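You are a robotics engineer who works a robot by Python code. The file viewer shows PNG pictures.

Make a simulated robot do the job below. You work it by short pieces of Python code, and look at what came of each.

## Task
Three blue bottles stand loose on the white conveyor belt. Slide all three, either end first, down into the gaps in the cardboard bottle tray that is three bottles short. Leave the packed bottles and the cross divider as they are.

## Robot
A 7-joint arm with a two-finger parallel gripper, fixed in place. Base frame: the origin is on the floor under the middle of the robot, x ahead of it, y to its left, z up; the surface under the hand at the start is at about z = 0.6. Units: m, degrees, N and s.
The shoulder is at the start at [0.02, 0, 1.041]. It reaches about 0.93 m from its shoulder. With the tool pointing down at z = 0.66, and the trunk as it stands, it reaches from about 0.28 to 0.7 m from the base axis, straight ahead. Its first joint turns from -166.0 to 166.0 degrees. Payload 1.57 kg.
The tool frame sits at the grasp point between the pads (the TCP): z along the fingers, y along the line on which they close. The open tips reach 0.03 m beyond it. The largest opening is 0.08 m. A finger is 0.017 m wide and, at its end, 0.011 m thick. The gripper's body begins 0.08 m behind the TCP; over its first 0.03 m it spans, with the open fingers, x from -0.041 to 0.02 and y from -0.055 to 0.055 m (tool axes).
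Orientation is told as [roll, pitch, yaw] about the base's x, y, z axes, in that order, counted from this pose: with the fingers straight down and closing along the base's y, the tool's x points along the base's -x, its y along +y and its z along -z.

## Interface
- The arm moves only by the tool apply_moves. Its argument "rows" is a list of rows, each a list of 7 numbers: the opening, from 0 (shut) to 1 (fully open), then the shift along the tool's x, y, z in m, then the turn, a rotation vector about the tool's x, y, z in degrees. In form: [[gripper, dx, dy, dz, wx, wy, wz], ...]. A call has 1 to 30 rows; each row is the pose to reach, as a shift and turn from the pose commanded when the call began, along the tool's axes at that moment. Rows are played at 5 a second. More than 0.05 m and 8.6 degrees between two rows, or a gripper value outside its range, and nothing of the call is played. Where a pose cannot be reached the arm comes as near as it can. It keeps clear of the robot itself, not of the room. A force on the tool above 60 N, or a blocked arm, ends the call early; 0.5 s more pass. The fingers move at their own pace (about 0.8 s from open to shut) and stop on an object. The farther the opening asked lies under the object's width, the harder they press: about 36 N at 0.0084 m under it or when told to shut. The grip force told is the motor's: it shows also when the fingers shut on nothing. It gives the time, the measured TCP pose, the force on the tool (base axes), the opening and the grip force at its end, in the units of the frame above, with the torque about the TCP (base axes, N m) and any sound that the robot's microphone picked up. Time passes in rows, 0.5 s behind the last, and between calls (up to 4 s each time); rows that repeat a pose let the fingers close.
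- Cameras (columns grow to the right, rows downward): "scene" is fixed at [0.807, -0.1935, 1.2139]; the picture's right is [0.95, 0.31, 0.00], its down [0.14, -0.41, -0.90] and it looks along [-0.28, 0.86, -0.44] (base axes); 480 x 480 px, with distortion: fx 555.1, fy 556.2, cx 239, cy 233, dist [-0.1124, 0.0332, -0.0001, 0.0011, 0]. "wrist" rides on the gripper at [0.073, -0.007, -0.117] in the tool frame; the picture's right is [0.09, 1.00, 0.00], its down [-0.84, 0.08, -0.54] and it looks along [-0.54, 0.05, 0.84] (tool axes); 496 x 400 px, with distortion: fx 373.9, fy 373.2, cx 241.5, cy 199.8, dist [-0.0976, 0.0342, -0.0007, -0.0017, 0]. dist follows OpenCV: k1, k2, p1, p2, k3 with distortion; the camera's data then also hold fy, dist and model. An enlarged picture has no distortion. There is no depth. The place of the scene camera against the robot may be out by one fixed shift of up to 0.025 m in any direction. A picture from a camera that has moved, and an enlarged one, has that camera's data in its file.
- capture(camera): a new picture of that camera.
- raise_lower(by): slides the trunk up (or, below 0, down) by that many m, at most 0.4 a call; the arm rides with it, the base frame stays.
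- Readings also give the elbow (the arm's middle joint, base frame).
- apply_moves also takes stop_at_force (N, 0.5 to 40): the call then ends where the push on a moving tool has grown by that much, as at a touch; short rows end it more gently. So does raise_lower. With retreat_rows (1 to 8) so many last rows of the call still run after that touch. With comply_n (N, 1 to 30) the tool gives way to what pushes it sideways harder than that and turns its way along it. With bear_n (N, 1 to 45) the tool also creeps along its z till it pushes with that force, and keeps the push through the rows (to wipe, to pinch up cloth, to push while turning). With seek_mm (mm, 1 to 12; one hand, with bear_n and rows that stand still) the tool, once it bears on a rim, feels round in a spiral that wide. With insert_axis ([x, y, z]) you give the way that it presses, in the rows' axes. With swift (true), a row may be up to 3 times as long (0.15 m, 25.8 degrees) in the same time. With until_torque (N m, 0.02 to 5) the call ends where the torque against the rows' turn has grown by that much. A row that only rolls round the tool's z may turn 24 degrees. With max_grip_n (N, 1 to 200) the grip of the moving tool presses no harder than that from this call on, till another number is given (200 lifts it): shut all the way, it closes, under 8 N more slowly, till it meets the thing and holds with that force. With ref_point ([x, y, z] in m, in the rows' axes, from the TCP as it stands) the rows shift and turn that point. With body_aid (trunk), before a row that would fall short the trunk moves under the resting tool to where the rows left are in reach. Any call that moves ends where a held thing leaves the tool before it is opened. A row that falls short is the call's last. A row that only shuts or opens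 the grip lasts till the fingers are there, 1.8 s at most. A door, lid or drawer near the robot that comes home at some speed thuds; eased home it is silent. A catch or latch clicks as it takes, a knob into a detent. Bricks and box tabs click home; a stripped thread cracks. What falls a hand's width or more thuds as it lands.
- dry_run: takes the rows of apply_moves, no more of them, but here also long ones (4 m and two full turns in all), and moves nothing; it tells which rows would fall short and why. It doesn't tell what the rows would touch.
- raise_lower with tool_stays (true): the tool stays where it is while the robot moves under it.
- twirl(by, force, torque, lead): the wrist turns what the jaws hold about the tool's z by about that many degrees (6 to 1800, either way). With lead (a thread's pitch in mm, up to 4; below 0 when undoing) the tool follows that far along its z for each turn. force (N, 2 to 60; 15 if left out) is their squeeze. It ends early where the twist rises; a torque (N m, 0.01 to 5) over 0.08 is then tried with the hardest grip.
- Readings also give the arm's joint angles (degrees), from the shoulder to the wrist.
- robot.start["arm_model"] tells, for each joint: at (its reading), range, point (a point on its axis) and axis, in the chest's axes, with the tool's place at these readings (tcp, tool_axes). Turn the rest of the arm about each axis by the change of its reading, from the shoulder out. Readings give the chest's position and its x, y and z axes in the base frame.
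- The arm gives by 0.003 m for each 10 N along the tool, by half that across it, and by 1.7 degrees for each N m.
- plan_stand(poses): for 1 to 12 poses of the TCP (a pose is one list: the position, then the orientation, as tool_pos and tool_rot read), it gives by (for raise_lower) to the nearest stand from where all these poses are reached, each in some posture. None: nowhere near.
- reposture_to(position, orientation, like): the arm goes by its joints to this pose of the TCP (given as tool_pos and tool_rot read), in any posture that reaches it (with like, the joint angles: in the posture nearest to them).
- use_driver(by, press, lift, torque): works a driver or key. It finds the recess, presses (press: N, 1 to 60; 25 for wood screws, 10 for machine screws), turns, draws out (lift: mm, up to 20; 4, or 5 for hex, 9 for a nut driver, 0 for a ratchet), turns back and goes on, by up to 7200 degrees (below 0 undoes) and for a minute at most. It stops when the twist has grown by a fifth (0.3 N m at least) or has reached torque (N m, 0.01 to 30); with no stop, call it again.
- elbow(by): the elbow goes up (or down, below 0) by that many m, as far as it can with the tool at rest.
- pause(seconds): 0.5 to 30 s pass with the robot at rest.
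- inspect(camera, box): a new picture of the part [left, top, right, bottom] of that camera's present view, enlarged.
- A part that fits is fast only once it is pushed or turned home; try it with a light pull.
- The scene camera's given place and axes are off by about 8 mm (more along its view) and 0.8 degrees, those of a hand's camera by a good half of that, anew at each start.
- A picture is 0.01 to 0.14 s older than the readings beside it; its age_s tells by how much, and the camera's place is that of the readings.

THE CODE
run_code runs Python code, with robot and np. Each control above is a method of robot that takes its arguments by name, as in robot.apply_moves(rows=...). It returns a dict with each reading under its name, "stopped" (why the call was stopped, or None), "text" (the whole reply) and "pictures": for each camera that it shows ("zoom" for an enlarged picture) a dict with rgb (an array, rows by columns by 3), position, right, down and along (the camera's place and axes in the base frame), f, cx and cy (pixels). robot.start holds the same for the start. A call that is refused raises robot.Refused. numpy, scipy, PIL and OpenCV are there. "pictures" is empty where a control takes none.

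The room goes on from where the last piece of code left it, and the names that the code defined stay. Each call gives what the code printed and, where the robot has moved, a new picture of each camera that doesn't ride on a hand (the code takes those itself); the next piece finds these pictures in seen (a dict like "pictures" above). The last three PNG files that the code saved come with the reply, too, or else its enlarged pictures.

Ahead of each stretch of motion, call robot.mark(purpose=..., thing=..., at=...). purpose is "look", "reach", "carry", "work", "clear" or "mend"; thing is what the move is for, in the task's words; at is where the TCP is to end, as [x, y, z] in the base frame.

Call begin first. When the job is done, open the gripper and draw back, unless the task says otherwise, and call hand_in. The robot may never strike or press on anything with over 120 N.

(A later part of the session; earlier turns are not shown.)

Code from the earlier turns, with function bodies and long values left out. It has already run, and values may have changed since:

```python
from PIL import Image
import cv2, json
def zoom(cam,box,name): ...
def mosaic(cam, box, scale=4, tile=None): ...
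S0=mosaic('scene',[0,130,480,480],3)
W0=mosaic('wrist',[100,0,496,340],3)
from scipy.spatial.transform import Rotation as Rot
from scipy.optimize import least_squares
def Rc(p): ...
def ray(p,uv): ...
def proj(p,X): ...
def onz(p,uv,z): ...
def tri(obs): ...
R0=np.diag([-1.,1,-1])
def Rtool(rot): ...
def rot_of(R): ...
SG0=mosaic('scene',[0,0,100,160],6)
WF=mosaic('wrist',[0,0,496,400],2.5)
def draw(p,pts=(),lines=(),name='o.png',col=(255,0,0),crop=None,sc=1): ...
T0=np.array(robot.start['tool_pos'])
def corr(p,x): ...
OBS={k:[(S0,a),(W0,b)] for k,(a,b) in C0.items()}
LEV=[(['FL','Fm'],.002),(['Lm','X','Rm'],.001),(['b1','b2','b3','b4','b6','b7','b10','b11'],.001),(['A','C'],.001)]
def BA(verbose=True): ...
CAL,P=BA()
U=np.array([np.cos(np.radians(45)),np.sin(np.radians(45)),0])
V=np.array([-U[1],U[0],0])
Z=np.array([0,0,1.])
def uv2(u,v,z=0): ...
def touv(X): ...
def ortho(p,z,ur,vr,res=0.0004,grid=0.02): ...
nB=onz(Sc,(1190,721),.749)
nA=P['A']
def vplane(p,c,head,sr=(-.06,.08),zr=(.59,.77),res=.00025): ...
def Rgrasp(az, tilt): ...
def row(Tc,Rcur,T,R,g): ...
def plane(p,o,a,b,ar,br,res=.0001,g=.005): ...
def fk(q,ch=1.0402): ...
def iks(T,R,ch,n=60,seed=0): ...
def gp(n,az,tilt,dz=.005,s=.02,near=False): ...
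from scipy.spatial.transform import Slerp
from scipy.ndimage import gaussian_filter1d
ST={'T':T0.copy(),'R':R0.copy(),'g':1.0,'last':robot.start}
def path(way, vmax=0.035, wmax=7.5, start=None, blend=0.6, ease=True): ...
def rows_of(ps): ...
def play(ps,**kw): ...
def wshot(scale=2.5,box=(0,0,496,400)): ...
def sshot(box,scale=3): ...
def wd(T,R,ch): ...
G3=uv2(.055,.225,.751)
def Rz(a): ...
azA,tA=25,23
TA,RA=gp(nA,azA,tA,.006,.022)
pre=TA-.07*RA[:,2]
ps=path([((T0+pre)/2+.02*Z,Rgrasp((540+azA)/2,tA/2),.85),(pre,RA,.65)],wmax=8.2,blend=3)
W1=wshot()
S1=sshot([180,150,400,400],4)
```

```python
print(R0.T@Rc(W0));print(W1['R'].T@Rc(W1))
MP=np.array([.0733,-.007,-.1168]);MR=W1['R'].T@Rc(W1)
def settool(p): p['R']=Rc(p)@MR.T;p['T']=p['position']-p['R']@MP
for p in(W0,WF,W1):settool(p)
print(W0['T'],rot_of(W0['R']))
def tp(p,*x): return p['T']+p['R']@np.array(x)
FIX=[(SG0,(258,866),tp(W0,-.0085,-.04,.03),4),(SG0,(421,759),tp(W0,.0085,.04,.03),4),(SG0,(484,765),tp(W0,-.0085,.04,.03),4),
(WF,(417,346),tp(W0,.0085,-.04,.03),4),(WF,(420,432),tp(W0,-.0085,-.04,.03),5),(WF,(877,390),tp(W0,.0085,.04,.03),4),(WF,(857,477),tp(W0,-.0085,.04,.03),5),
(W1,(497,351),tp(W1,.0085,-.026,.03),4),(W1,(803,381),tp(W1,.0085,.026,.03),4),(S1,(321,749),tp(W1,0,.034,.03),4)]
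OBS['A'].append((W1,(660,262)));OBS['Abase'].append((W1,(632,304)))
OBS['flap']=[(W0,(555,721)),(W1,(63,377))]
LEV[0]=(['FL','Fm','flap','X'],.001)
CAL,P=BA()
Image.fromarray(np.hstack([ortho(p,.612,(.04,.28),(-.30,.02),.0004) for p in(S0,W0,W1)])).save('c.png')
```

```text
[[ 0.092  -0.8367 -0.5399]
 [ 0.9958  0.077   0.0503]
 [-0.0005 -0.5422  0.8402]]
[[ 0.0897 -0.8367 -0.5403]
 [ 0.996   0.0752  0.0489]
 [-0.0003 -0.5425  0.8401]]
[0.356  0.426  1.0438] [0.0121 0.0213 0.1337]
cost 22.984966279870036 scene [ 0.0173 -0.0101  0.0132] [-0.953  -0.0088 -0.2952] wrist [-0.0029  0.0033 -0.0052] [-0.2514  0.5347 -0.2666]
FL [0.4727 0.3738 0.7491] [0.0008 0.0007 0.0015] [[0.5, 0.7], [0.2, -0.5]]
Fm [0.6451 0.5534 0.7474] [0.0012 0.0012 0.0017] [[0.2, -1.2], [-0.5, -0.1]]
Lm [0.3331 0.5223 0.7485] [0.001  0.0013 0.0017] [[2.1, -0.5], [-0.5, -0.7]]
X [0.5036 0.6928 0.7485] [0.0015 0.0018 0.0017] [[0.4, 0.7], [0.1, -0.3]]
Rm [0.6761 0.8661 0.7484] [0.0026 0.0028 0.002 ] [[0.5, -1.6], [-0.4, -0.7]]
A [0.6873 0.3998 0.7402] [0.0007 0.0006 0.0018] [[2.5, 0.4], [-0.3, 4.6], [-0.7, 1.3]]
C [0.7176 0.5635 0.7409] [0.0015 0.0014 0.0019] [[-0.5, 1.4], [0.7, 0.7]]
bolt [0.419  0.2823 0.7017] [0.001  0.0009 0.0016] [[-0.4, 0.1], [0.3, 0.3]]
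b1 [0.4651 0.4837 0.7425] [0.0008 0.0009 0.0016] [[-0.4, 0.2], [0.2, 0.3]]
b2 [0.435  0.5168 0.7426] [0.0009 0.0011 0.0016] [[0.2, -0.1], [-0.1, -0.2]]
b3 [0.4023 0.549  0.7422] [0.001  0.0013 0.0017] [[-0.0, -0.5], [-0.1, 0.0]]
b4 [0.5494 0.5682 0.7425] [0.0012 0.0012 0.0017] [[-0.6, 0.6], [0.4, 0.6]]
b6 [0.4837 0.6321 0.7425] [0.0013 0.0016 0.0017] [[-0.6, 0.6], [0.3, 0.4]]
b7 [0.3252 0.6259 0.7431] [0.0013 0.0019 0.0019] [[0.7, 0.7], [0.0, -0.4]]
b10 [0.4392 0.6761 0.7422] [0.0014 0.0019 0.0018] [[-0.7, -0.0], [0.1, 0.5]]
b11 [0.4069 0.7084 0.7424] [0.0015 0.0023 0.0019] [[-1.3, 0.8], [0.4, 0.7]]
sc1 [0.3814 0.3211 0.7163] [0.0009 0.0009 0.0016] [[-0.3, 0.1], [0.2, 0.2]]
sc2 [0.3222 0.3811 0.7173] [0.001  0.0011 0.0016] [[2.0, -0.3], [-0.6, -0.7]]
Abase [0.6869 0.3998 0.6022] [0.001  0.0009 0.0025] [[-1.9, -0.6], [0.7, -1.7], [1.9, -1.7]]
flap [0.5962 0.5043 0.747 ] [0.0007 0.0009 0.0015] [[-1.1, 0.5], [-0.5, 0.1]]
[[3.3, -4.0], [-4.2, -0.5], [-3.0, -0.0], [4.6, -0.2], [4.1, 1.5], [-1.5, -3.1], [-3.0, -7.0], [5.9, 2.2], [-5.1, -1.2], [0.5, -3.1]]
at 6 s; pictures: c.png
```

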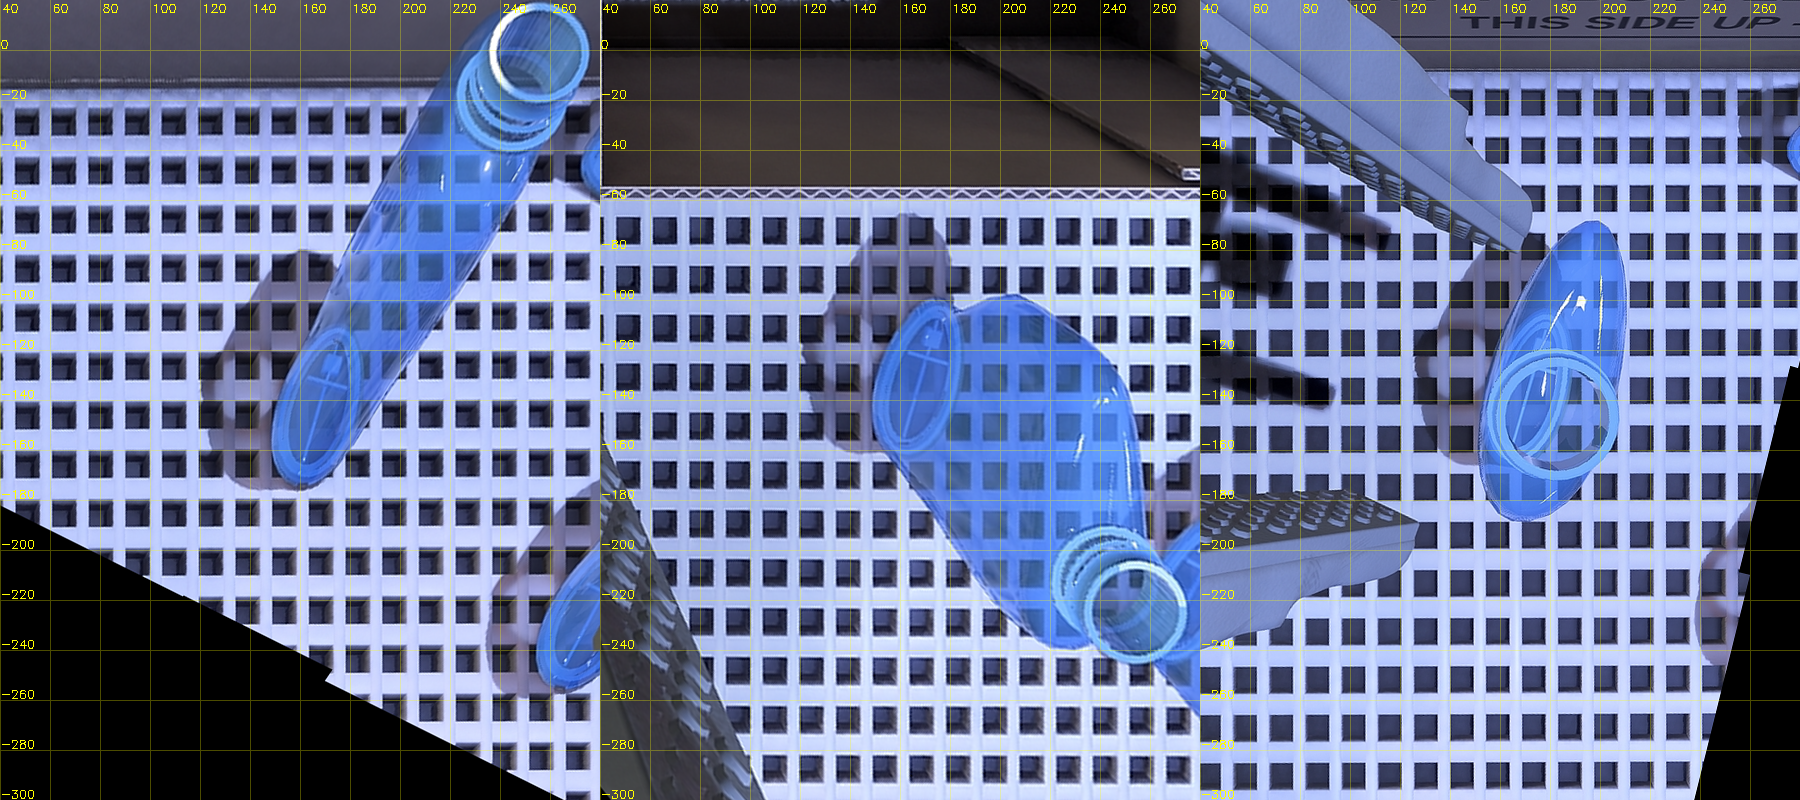

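```python
def corr(p,x):
    d=x[:6] if p['cam']=='scene' else x[6:12]
    if 'id' in p and len(x)>=18+6*p['id']: d=d+x[12+6*p['id']:18+6*p['id']]
    R=Rc(p);q=dict(p);q['position']=p['position']+R@d[:3]
    R2=R@Rot.from_rotvec(d[3:]).as_matrix()
    q['right'],q['down'],q['along']=R2.T
    return q
W0['id']=WF['id']=0;W1['id']=1;NV=2
TFIX=[(WF,(417,346),(.0085,-.0406,.03),3),(WF,(420,432),(-.0085,-.0406,.03),5),(WF,(877,390),(.0085,.0406,.03),3),(WF,(857,477),(-.0085,.0406,.03),5),
(W1,(497,351),(.0085,-.0266,.03),3),(W1,(803,381),(.0085,.0266,.03),3)]
FIX=[(SG0,(258,866),tp(W0,-.0085,-.0406,.03),4),(SG0,(421,759),tp(W0,.0085,.0406,.03),4),(SG0,(484,765),tp(W0,-.0085,.0406,.03),4),(S1,(321,749),tp(W1,0,.034,.03),4)]
VERT=[('A','Abase')]
def BA(verbose=True):
    keys=list(OBS);n0=12+6*NV
    x0=np.r_[CAL[:12],np.zeros(6*NV)]
    x0=np.r_[x0,np.concatenate([tri([(corr(p,x0),uv) for p,uv in OBS[k]])[0] for k in keys])]
    def res(x):
        P=dict(zip(keys,x[n0:].reshape(-1,3)));r=[];cache={}
        def pr(p,X,n=n0):
            if (id(p),n) not in cache:
                q=corr(p,x[:n]);cache[id(p),n]=(q['position'],np.array([q['right'],q['down'],q['along']]))
            o,R=cache[id(p),n];c=R@(X-o);return c[:2]/c[2]*p['f']+[p['cx'],p['cy']]
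        for k in keys:
            for p,uv in OBS[k]: r+=list((pr(p,P[k])-uv)/1.5)
        for p,uv,X,s in FIX: r+=list((pr(p,X)-uv)/s)
        for p,uv,X,s in TFIX: r+=list((pr(p,tp(p,*X),12)-uv)/s)
        for g,s in LEV:
            z=np.array([P[k][2] for k in g]);r+=list((z-z.mean())/s)
        for a,b in VERT: r+=list((P[a]-P[b])[:2]/.001)
        r+=list(x[:3]/.016)+list(x[3:6]/np.radians(.6))+list(x[6:9]/.004)+list(x[9:12]/np.radians(.4))
        r+=list((x[12:n0].reshape(-1,6)/([.0004]*3+[np.radians(.08)]*3)).ravel())
        return np.array(r)
    s=least_squares(res,x0,loss='soft_l1',x_scale=0.001,max_nfev=40)
    P=dict(zip(keys,s.x[n0:].reshape(-1,3)));c=s.x[:n0]
    sd=np.sqrt(np.diag(np.linalg.inv(s.jac.T@s.jac)))
    print('cost',s.cost,'scene',c[:3],np.degrees(c[3:6]),'wrist',c[6:9],np.degrees(c[9:12]))
    if verbose:
        for i,k in enumerate(keys): print(k,P[k],sd[n0+3*i:n0+3+3*i],[np.round(proj(corr(p,c),P[k])-uv,1).tolist() for p,uv in OBS[k]])
        print([np.round(proj(corr(p,c),X)-uv,1).tolist() for p,uv,X,_ in FIX])
        print([np.round(proj(corr(p,c[:12]),tp(p,*X))-uv,1).tolist() for p,uv,X,_ in TFIX])
    return c,P
CAL,P=BA()
def neckview(p,c,r=.0155,h=.03,res=.00015):
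    a=touv(c);im=ortho(p,c[2],(a[0]-h,a[0]+h-1e-9),(a[1]-h+1e-9,a[1]+h),res,grid=1)
    n=int(round(h/res));cv2.circle(im,(n,n),int(round(r/res)),(255,0,0),1,cv2.LINE_AA);cv2.circle(im,(n,n),2,(255,0,0),-1);return im
Image.fromarray(np.hstack([neckview(p,P['A']) for p in(S0,S1,W0,W1)])).save('a.png')
Image.fromarray(np.hstack([ortho(p,.600,(.04,.28),(-.30,.02),.0004) for p in(S0,W0,W1)])).save('c.png')
```

```text
cost 19.955512810929132 scene [ 0.0169 -0.0097  0.0124] [-0.9232  0.0333 -0.2913] wrist [-0.0028  0.0036 -0.0059] [-0.1807  0.552  -0.2625]
FL [0.4727 0.3739 0.749 ] [0.0008 0.0008 0.0015] [[0.5, 0.6], [0.1, -0.5]]
Fm [0.6454 0.5538 0.7473] [0.0012 0.0013 0.0018] [[0.2, -1.4], [-0.6, -0.2]]
Lm [0.3329 0.5227 0.7484] [0.001  0.0013 0.0017] [[1.9, -0.5], [-0.5, -0.7]]
X [0.5037 0.6935 0.7484] [0.0014 0.0018 0.0017] [[0.4, 0.6], [0.1, -0.3]]
Rm [0.6765 0.8672 0.7482] [0.0025 0.0027 0.002 ] [[0.5, -1.6], [-0.4, -0.7]]
A [0.6874 0.3999 0.74  ] [0.0008 0.0007 0.0018] [[2.4, 0.4], [-0.4, 4.1], [-0.8, 1.3]]
C [0.7179 0.5639 0.7408] [0.0015 0.0014 0.002 ] [[-0.4, 1.3], [0.6, 0.5]]
bolt [0.419  0.2822 0.7016] [0.001  0.001  0.0017] [[-0.6, 0.1], [0.3, 0.4]]
b1 [0.4652 0.484  0.7423] [0.0009 0.001  0.0016] [[-0.4, 0.2], [0.2, 0.3]]
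b2 [0.435  0.5172 0.7424] [0.0009 0.0011 0.0016] [[0.2, -0.1], [-0.1, -0.2]]
b3 [0.4023 0.5495 0.742 ] [0.001  0.0013 0.0017] [[-0.1, -0.4], [-0.1, 0.1]]
b4 [0.5496 0.5687 0.7424] [0.0011 0.0013 0.0017] [[-0.5, 0.6], [0.3, 0.5]]
b6 [0.4838 0.6327 0.7424] [0.0013 0.0016 0.0017] [[-0.5, 0.5], [0.3, 0.4]]
b7 [0.3249 0.6266 0.7429] [0.0012 0.0019 0.0019] [[0.6, 0.7], [0.0, -0.3]]
b10 [0.4392 0.6769 0.742 ] [0.0013 0.0019 0.0018] [[-0.7, -0.0], [0.1, 0.5]]
b11 [0.4069 0.7093 0.7422] [0.0015 0.0022 0.0018] [[-1.3, 0.8], [0.4, 0.8]]
sc1 [0.3812 0.3211 0.7162] [0.001  0.001  0.0016] [[-0.5, 0.1], [0.2, 0.3]]
sc2 [0.322  0.3812 0.7172] [0.001  0.0011 0.0016] [[1.6, -0.2], [-0.5, -0.6]]
Abase [0.6873 0.3999 0.6018] [0.0009 0.0009 0.0025] [[-1.6, -0.6], [0.6, -1.6], [2.0, -1.8]]
flap [0.5961 0.5046 0.7473] [0.0008 0.001  0.0015] [[-1.0, 0.4], [-0.4, 0.0]]
[[2.1, -2.6], [-2.5, -0.4], [-1.4, 0.1], [0.1, -3.6]]
[[1.4, -0.1], [1.0, 1.3], [0.2, -2.6], [-1.3, -6.8], [2.5, 2.2], [-3.0, -0.6]]
at 6 s; pictures: a.png, c.png
```

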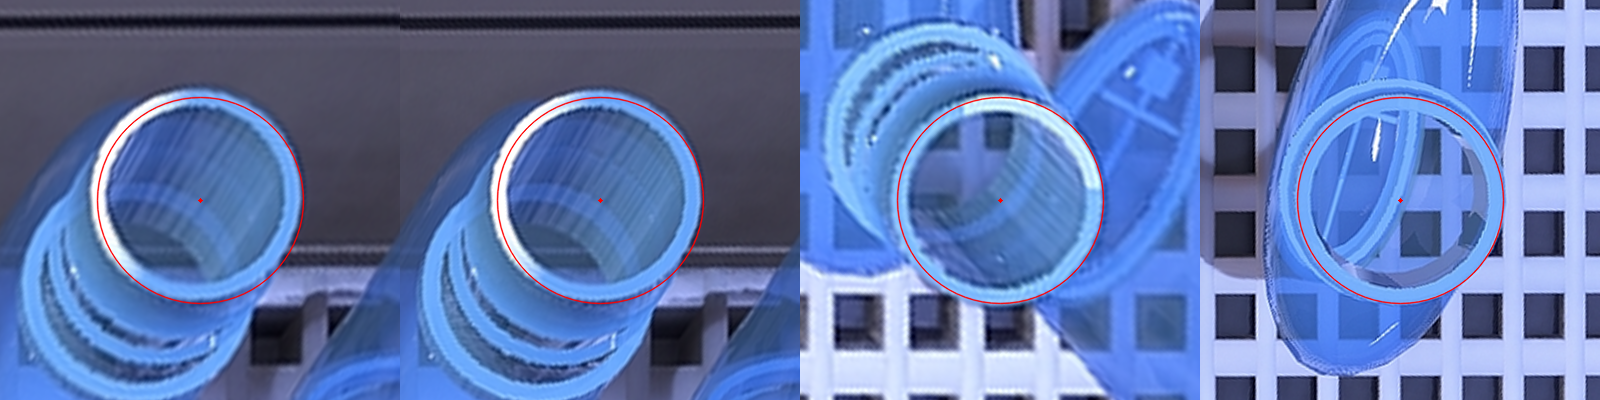

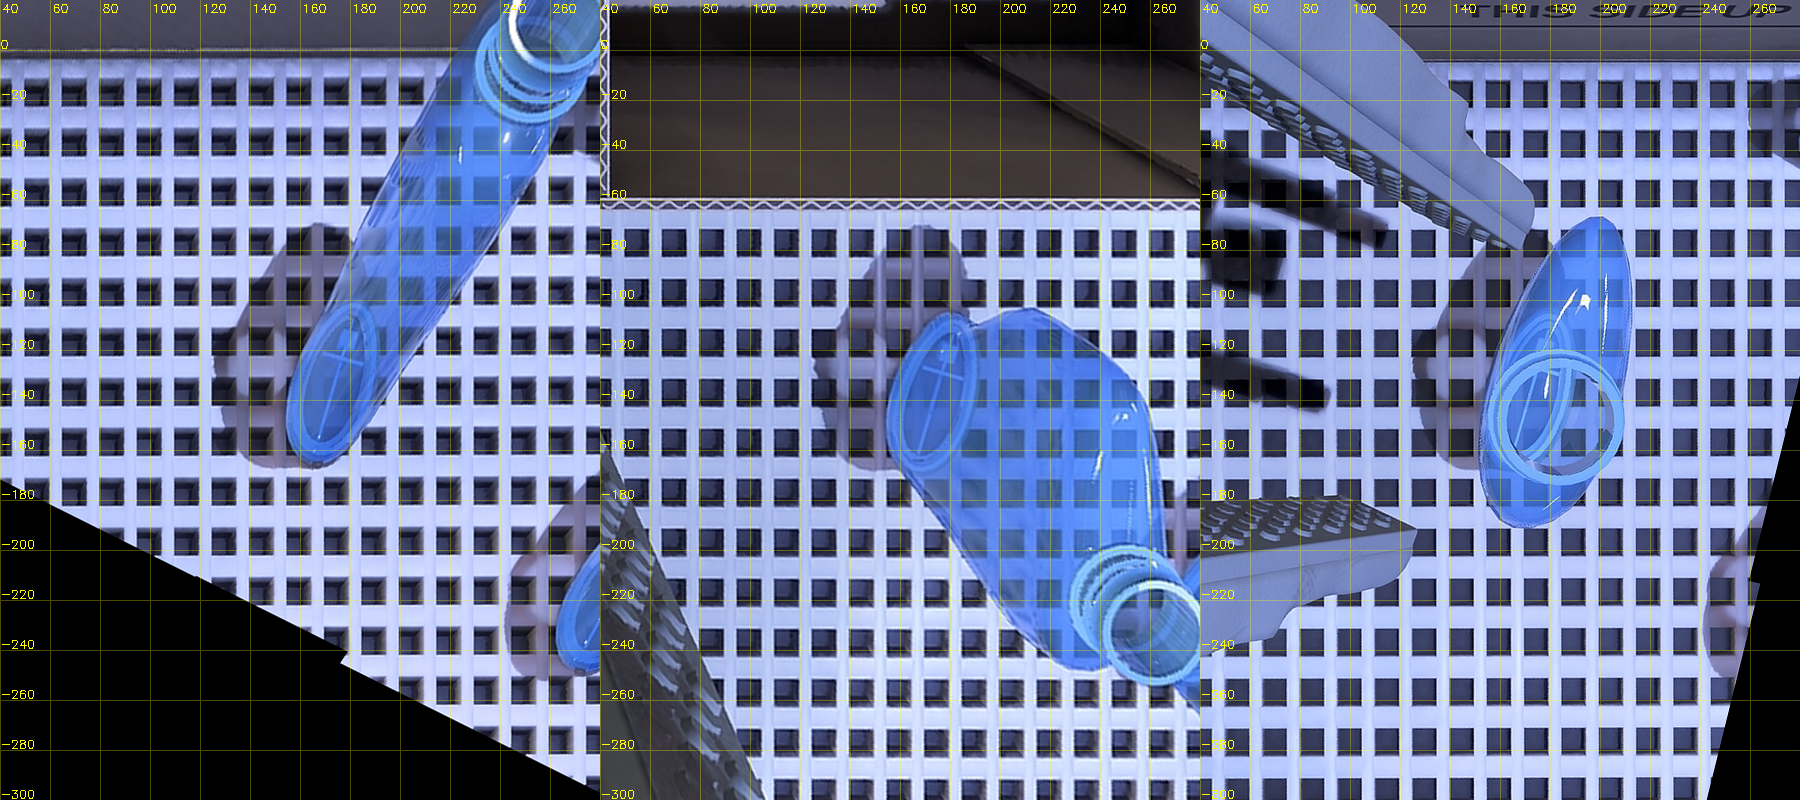

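```python
nA=P['A'].copy();nC=P['C'].copy();nB=onz(corr(S0,CAL),(1190,721),.7403);print(nA,nB,nC)
ST['T']=(np.array(ST['last']['tool_pos'])+W1['T'])/2
azA,tA=28,25
TA,RA=gp(nA,azA,tA,.006,.022)
G3=P['b7']-.0457*V-.018*U-.006*V
T3,R3=gp(G3,azA-119+56,tA,.006,.022)
print(G3,wd(TA,RA,1.04),wd(TA+.165*Z,RA,1.04),wd(T3,R3,1.04),wd(T3+.165*Z,R3,1.04))
ps=path([(TA-.03*RA[:,2],RA,.6),(TA,RA,.6)],vmax=.02)
full=ps+[(TA+.165*Z,RA,0)]+path([(T3+.165*Z,R3,0)],start=(TA+.165*Z,RA,0))+[(T3,R3,0)]
d=robot.dry_run(rows=rows_of(full));print(d['text'])
if not d.get('would fall short'):
    robot.mark(purpose='reach',thing='nearest loose blue bottle',at=list(map(float,TA)))
    r=play(ps)
    W2=wshot();settool(W2);S2=sshot([220,300,330,460],5)
    def circ(c,r=.015): return [c+r*np.array([np.cos(a),np.sin(a),0]) for a in np.linspace(0,2*np.pi,40)]
    draw(corr(W2,CAL),lines=[circ(nA),[tp(W2,0,y,.022) for y in(-.024,.024)]],name='a.png');draw(corr(S2,CAL),lines=[circ(nA)],name='b.png')
```

```text
[0.6874 0.3999 0.74  ] [0.8246 0.4193 0.7403] [0.7179 0.5639 0.7408]
[0.3488 0.5773 0.7429] 0.678 0.678 0.686 0.687
every row is in reach
t: 7.7
tool_pos: [0.6782, 0.3963, 0.7535]
tool_rot: [-0.1, 24.9, -152.0]
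force: [0.2, 0.4, 0.6]
torque: [0.03, 0.01, 0.0]
width: 0.0493
grasp_force: 0.0
joint angles: [-20.8, 79.3, 31.1, 42.6, -44.1, 40.6, -158.3]
elbow: [0.3492, 0.1449, 1.0771]
joints allow a turn about the tool's z of: [360.0, -20.0]
trunk travel left (down, up): [-0.221, 0.259]
chest position: [0.0006, 0.0005, 1.0402]
chest axes: [[1.0, 0.0, 0.0001], [0.0, 1.0, 0.0], [-0.0001, 0.0, 1.0]]
err mm [-1.   0.8 -0.4] deg [0.03 0.13 0.04]
at 8 s; pictures: scene, a.png, b.png
```

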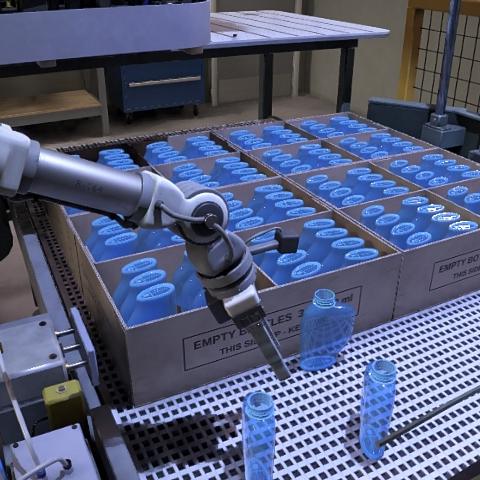

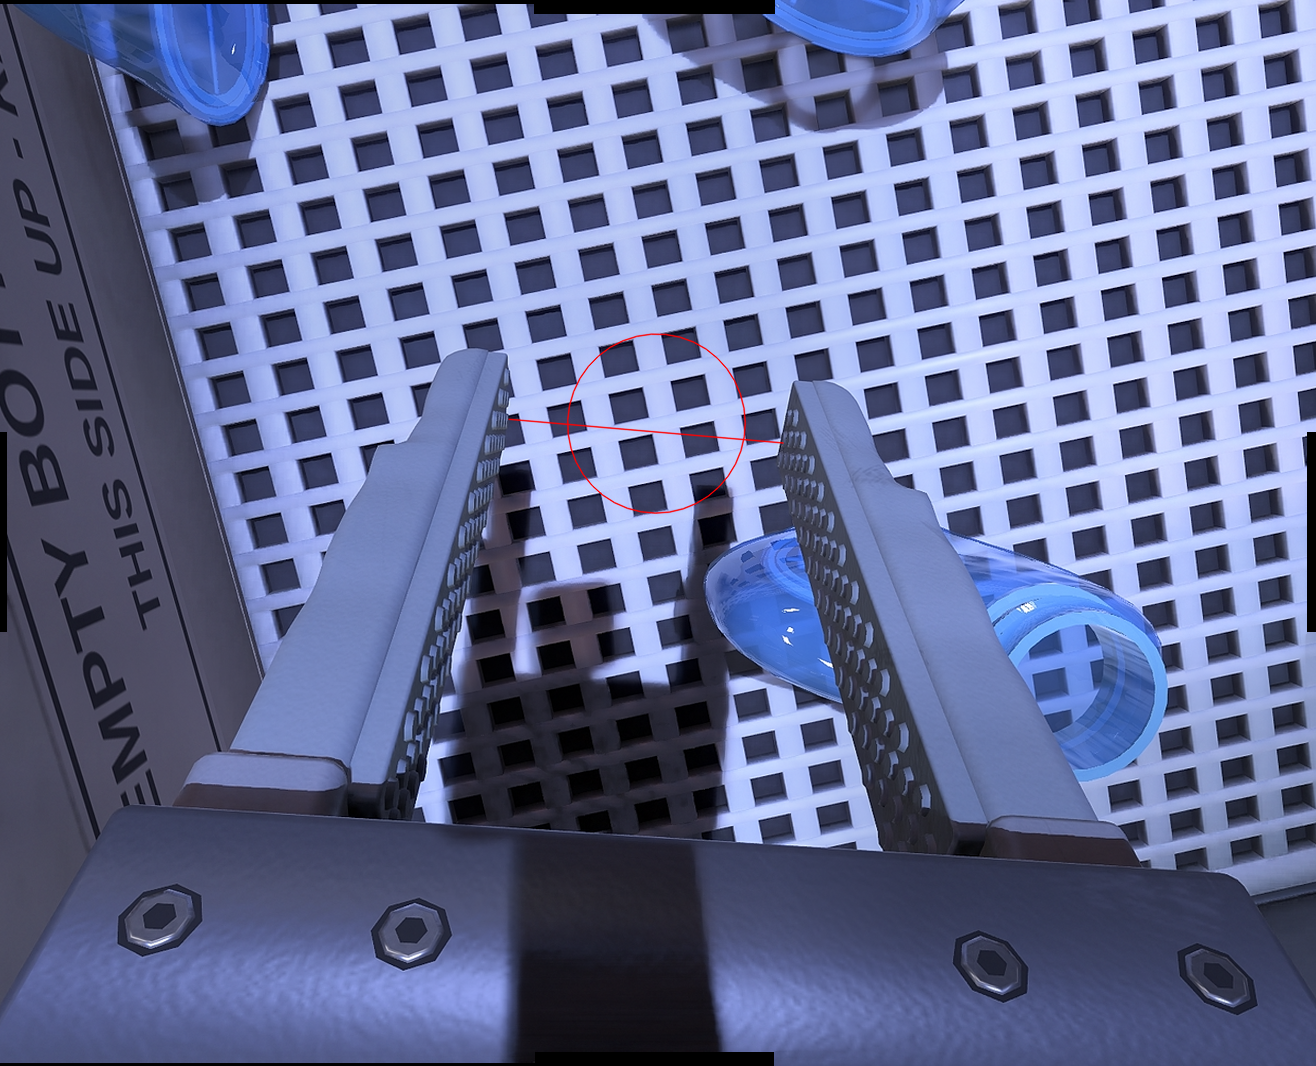

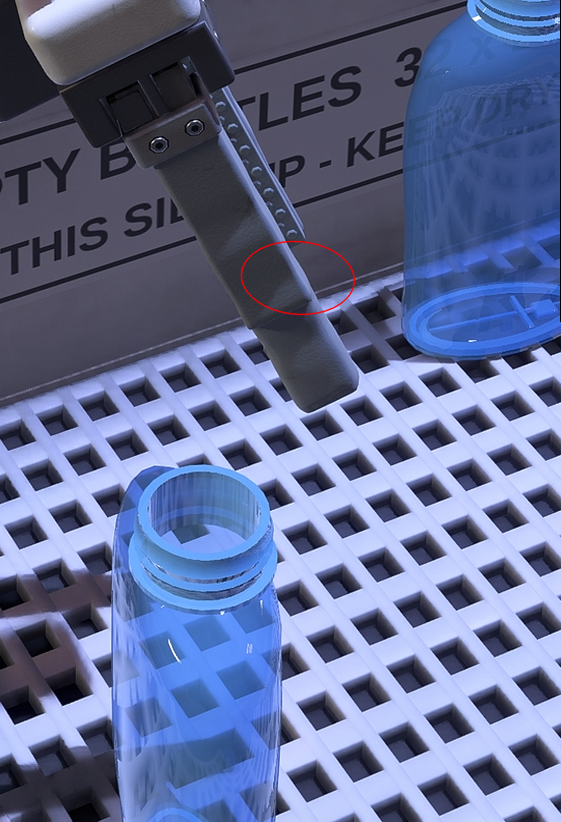

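```python
S3=sshot([0,130,480,480],3);W3=wshot();settool(W3)
Image.fromarray(S3['rgb']).save('a.png')
Image.fromarray(np.hstack([ortho(p,.740,(.02,.22),(-.26,-.04),.0003) for p in(S3,W3)])).save('b.png')
d=np.abs(S3['rgb'].astype(int)-S0['rgb']).sum(2);Image.fromarray(np.clip(d*2,0,255).astype(np.uint8)).resize((750,544)).save('c.png')
print(np.abs(W3['rgb'].astype(int)-W2['rgb'])[500:800,700:1200].mean())
print(onz(corr(S2,CAL),(204,511),.740),onz(corr(W2,CAL),(1078,695),.740))
```

```text
5.912
[0.6881 0.3092 0.74  ] [0.6885 0.3097 0.74  ]
at 8 s; pictures: a.png, b.png, c.png
```

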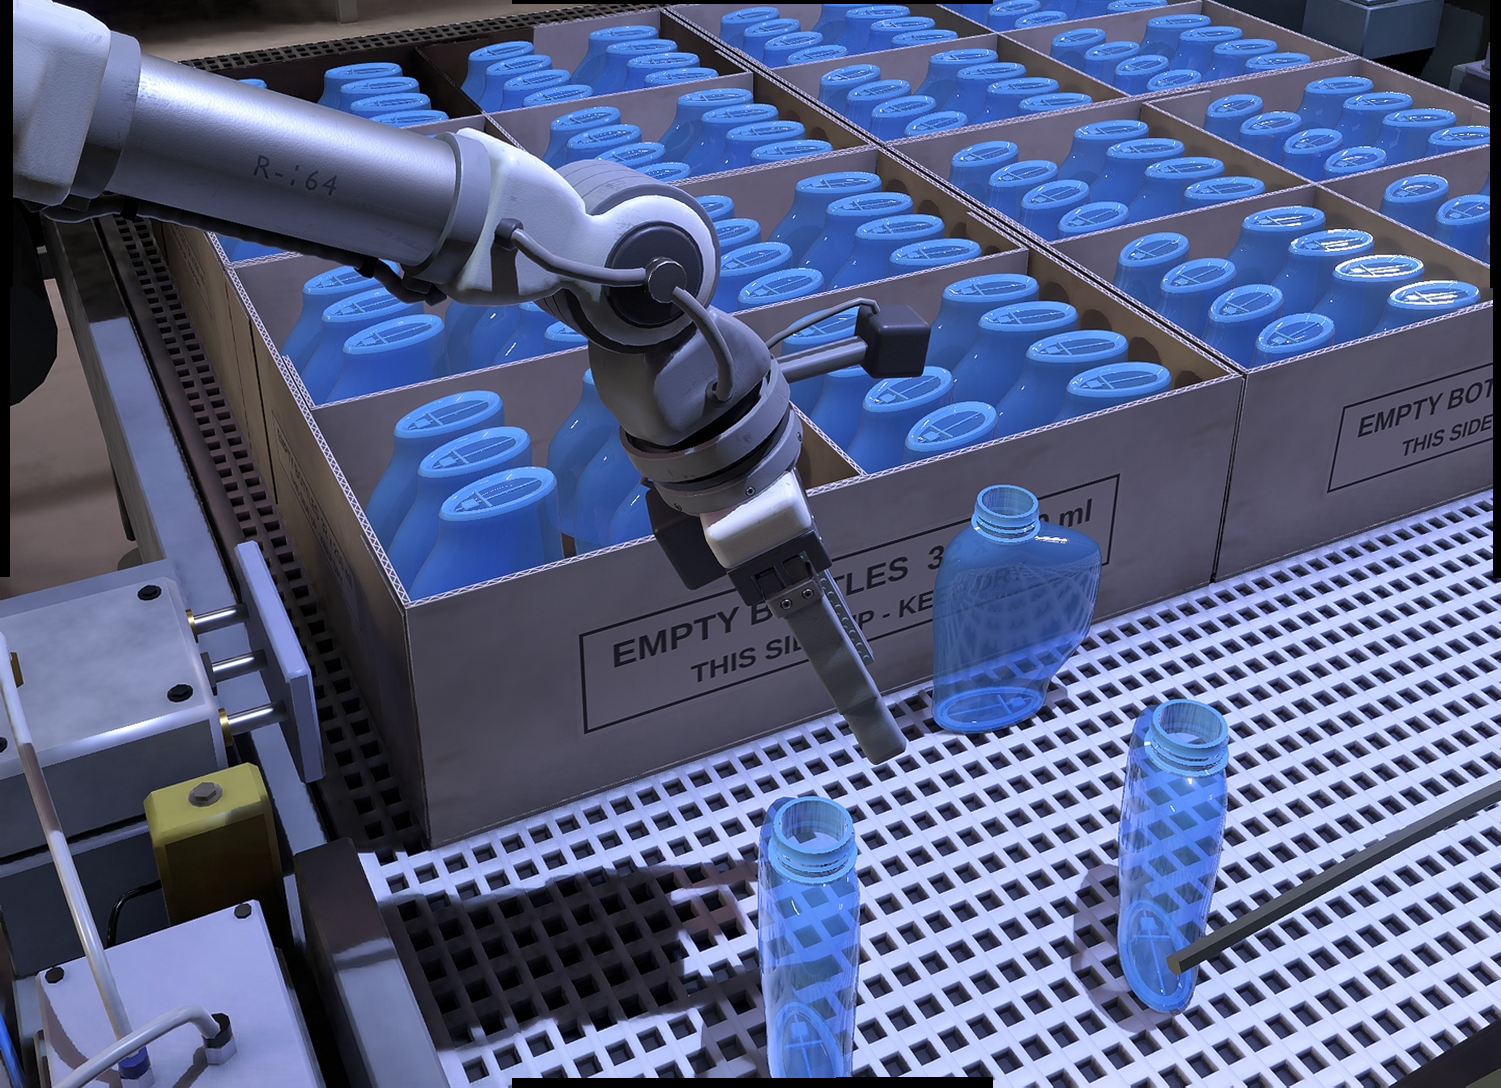

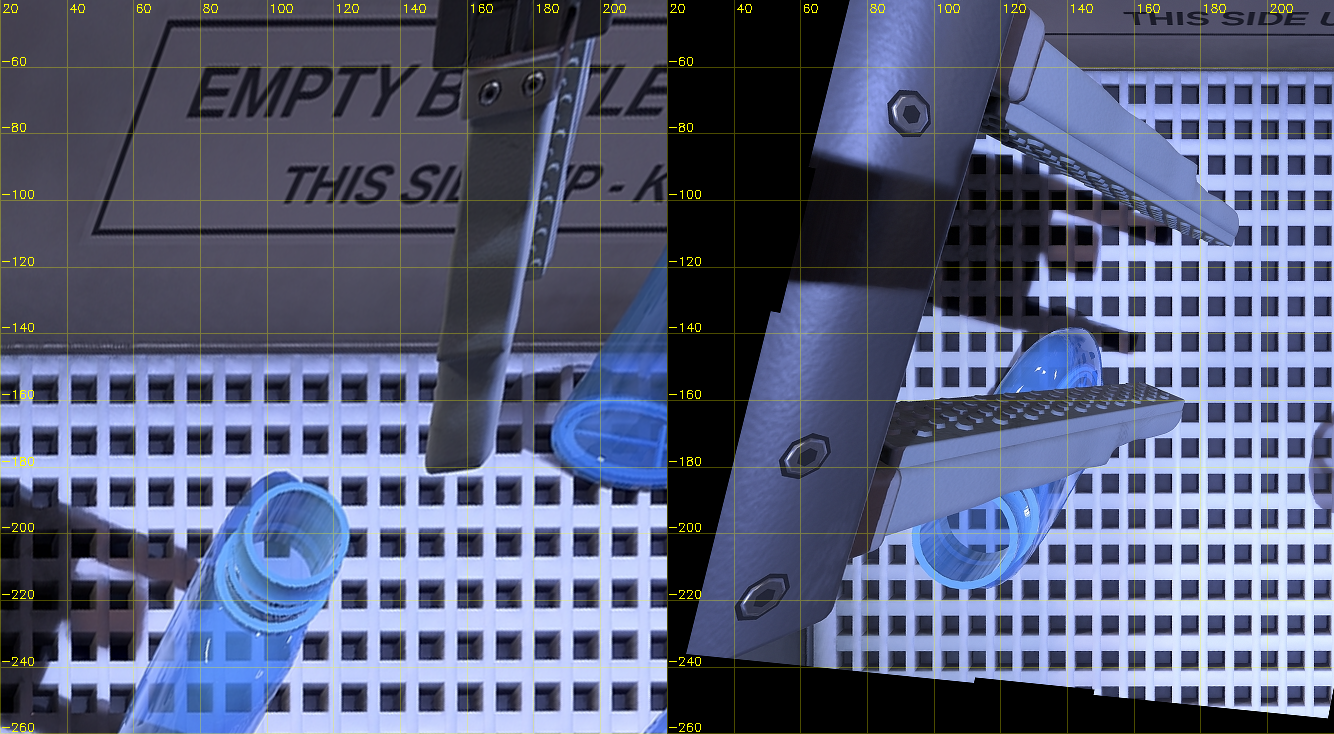

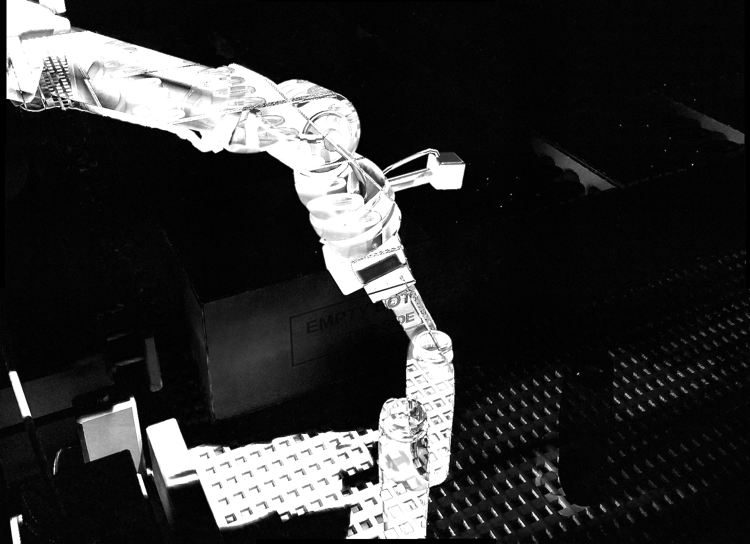

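```python
nA2=np.array([.6883,.3095,.740])
tip=onz(corr(W2,CAL),(706,585),.69);hA=np.degrees(np.arctan2(*(tip-nA2)[1::-1]));print(hA,np.linalg.norm((tip-nA2)[:2]))
azA,tA=21,20
TA,RA=gp(nA2,azA,tA,.006,.022)
T3,R3=gp(G3,azA-hA+55,tA,.006,.022)
print(wd(TA,RA,1.04),wd(TA+.165*Z,RA,1.04),wd(T3,R3,1.04),wd(T3+.165*Z,R3,1.04))
ps=path([(ST['T']-.045*ST['R'][:,2],ST['R'],.62),(TA-.05*RA[:,2],RA,.62),(TA,RA,.62)],vmax=.02,blend=.5)
full=ps+[(TA+.165*Z,RA,0)]+path([(T3+.165*Z,R3,0)],start=(TA+.165*Z,RA,0))[1::2]+[(T3,R3,0)]
d=robot.dry_run(rows=rows_of(full));print(d['text'])
def fingers(p,w): return [tp(p,0,y,.022) for y in(-w/2,w/2)]
if not d.get('would fall short'):
    robot.mark(purpose='mend',thing='blue bottle that shifted on the belt',at=list(map(float,TA)))
    r=play(ps)
    W4=wshot();settool(W4);S4=sshot([210,340,320,480],5)
    draw(corr(W4,CAL),lines=[circ(nA2),fingers(W4,.049)],name='a.png');draw(corr(S4,CAL),lines=[circ(nA2)],name='b.png')
```

```text
113.06204097604186 0.06225311142500129
0.656 0.658 0.683 0.686
every row is in reach
t: 10.4
tool_pos: [0.6796, 0.3051, 0.7542]
tool_rot: [-0.1, 19.9, -159.1]
force: [-0.5, 0.4, -0.2]
torque: [-0.03, -0.03, 0.01]
width: 0.0493
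grasp_force: 0.1
joint angles: [-12.9, 73.6, 29.1, 53.7, -42.4, 41.0, -154.8]
elbow: [0.3608, 0.0989, 1.1152]
joints allow a turn about the tool's z of: [360.0, -20.0]
trunk travel left (down, up): [-0.221, 0.259]
chest position: [0.0006, 0.0005, 1.0402]
chest axes: [[1.0, 0.0, 0.0], [0.0, 1.0, 0.0], [0.0, 0.0, 1.0]]
err mm [-1.7 -1.7 -0.5] deg [ 0.05  0.13 -0.07]
at 10 s; pictures: scene, a.png, b.png
```

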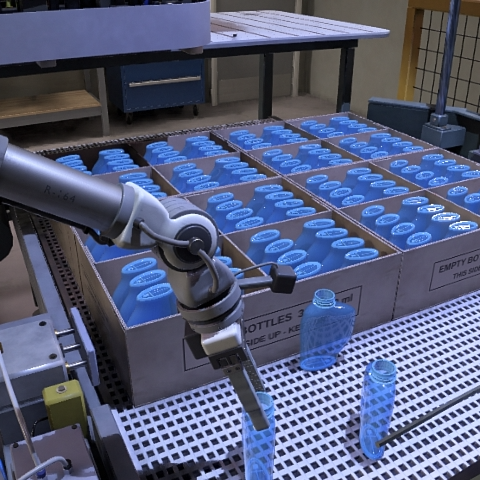

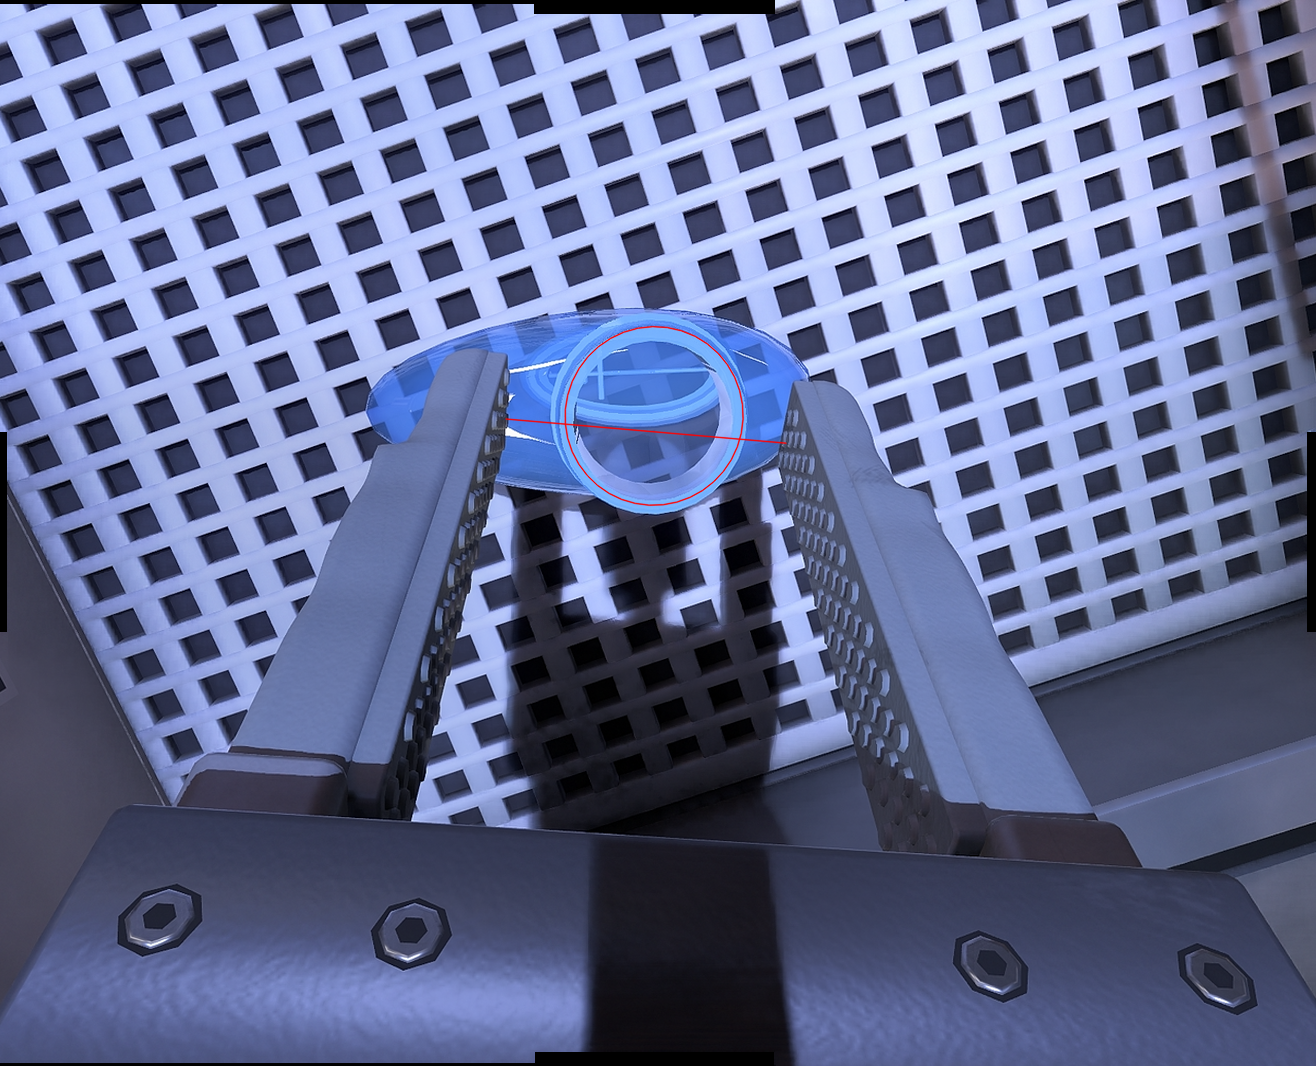

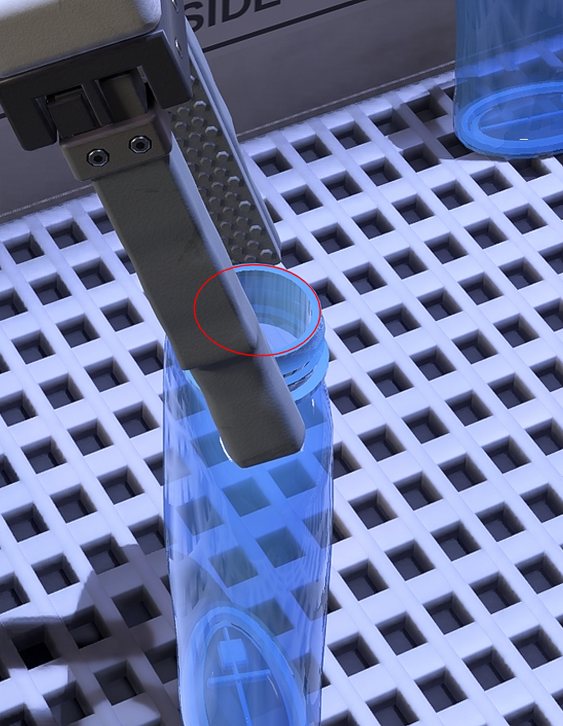

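```python
robot.mark(purpose='reach',thing='first blue bottle',at=list(map(float,TA)))
r=play([(ST['T'],ST['R'],0.)],max_grip_n=20)
W5=wshot();settool(W5);S5=sshot([210,340,320,480],5)
draw(corr(W5,CAL),lines=[circ(nA2)],name='a.png');draw(corr(S5,CAL),lines=[circ(nA2)],name='b.png')
```

```text
t: 11.8
tool_pos: [0.6798, 0.3059, 0.7568]
tool_rot: [-0.1, 20.0, -159.1]
force: [-0.9, 0.4, 2.3]
mean force: [0.2, -0.02, 0.71]
torque: [0.0, 0.01, 0.03]
width: 0.0305
grasp_force: 17.3
joint angles: [-12.9, 73.5, 29.2, 53.8, -42.4, 41.0, -154.8]
elbow: [0.3608, 0.0989, 1.1152]
joints allow a turn about the tool's z of: [360.0, -20.0]
trunk travel left (down, up): [-0.221, 0.259]
chest position: [0.0005, 0.0004, 1.0402]
chest axes: [[1.0, 0.0, 0.0002], [0.0, 1.0, 0.0001], [-0.0002, -0.0001, 1.0]]
err mm [-1.5 -0.9  2.1] deg [ 0.09  0.03 -0.07]
at 12 s; pictures: scene, a.png, b.png
```

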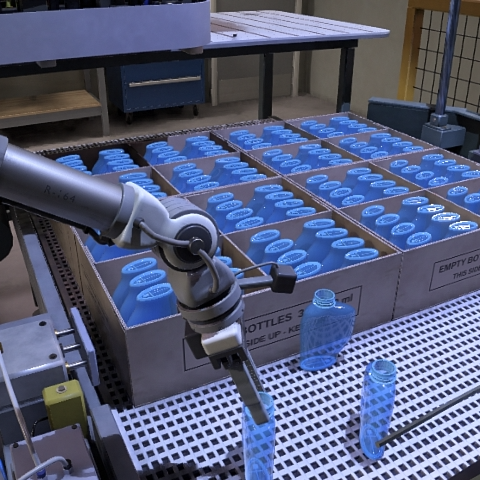

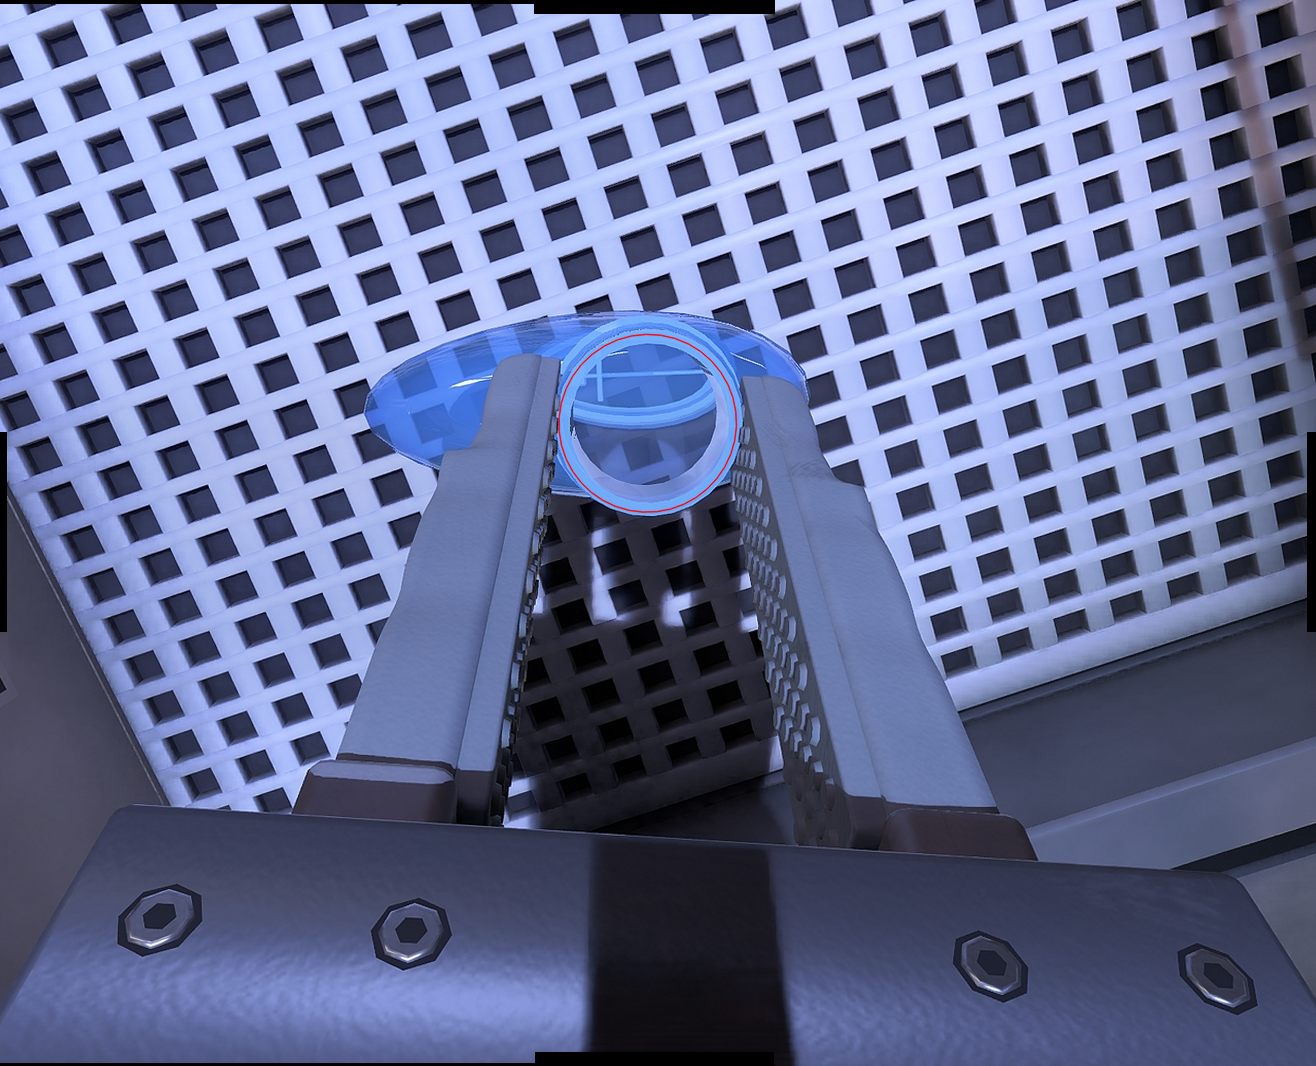

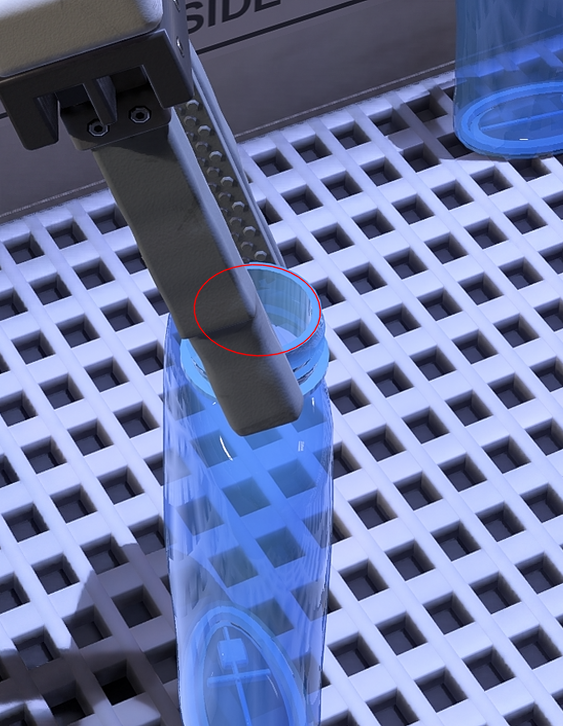

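```python
ST['T']=ST['T']+np.array([-.0012,-.0007,.0005])
q=corr(W4,CAL);a=onz(q,(550,374),.603)-onz(q,(712,369.5),.603);hA=np.degrees(np.arctan2(a[1],a[0]));print(hA)
# bottle in the tool's frame
def hold(p,uv,h,z=.740):
    q=corr(p,CAL[:12]);n=onz(q,uv,z+(p['T'][2]-ST['T'][2]));return dict(n=p['R'].T@(n-p['T']),R=ST['R'].T@Rz(h))
H=hold(W5,(649,422),hA);print(H['n'])
def place(n,h): R=Rz(h)@H['R'].T;return n-R@H['n'],R
n0=ST['T']+ST['R']@H['n']
h3=55
way=[(*place(n0+.06*Z,hA),0),(*place(n0+.18*Z+.07*V,hA-12),0),(*place(G3+.18*Z-.03*V,h3+2),0),(*place(G3+.16*Z,h3),0)]
ps=path(way,vmax=.035,blend=.8)
for T,R,g in ps: print(touv(T+R@H['n']))
d=robot.dry_run(rows=rows_of(ps+[(*place(G3,h3),0)]));print(d['text'])
if not d.get('would fall short'):
    robot.mark(purpose='carry',thing='first blue bottle',at=list(map(float,place(G3,h3)[0])))
    r=play(ps)
    W6=wshot();settool(W6);S6=sshot([0,60,280,340],4)
    draw(corr(W6,CAL),pts=list(P.values()),name='a.png');draw(corr(S6,CAL),lines=[circ(G3+.16*Z),[G3+.16*Z,G3]],name='b.png')
```

```text
117.78731978580683
[ 0.0039 -0.0001  0.0175]
[ 0.1101 -0.2004  0.7539]
[ 0.1101 -0.1985  0.7813]
[ 0.1102 -0.1899  0.8138]
[ 0.1102 -0.1746  0.8444]
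[ 0.1101 -0.1572  0.8741]
[ 0.1095 -0.1378  0.9007]
[ 0.107  -0.1122  0.9161]
[ 0.1024 -0.0804  0.9201]
[ 0.0973 -0.0465  0.9207]
[ 0.092  -0.0124  0.9211]
[0.0867 0.0217 0.9213]
[0.0813 0.0559 0.9216]
[0.0759 0.0902 0.9219]
[0.0705 0.1245 0.9222]
[0.0652 0.1588 0.922 ]
[0.0608 0.192  0.9181]
[0.0592 0.217  0.9089]
[0.0587 0.2291 0.9029]
every row is in reach
t: 15.9
tool_pos: [0.3396, 0.5831, 0.9187]
tool_rot: [-0.1, 20.1, 138.1]
force: [-1.2, -0.2, -1.4]
torque: [0.02, 0.02, -0.01]
width: 0.0305
grasp_force: 17.6
joint angles: [-63.5, 67.7, 15.4, 31.9, -32.8, 89.6, -65.0]
elbow: [0.1679, 0.3116, 1.1483]
joints allow a turn about the tool's z of: [250.0, -110.0]
trunk travel left (down, up): [-0.221, 0.259]
chest position: [0.0006, 0.0005, 1.0402]
chest axes: [[1.0, 0.0, 0.0], [0.0, 1.0, 0.0001], [0.0, -0.0001, 1.0]]
err mm [-1.9 -0.5  0.7] deg [ 0.   -0.14 -0.08]
at 16 s; pictures: scene, a.png, b.png
```

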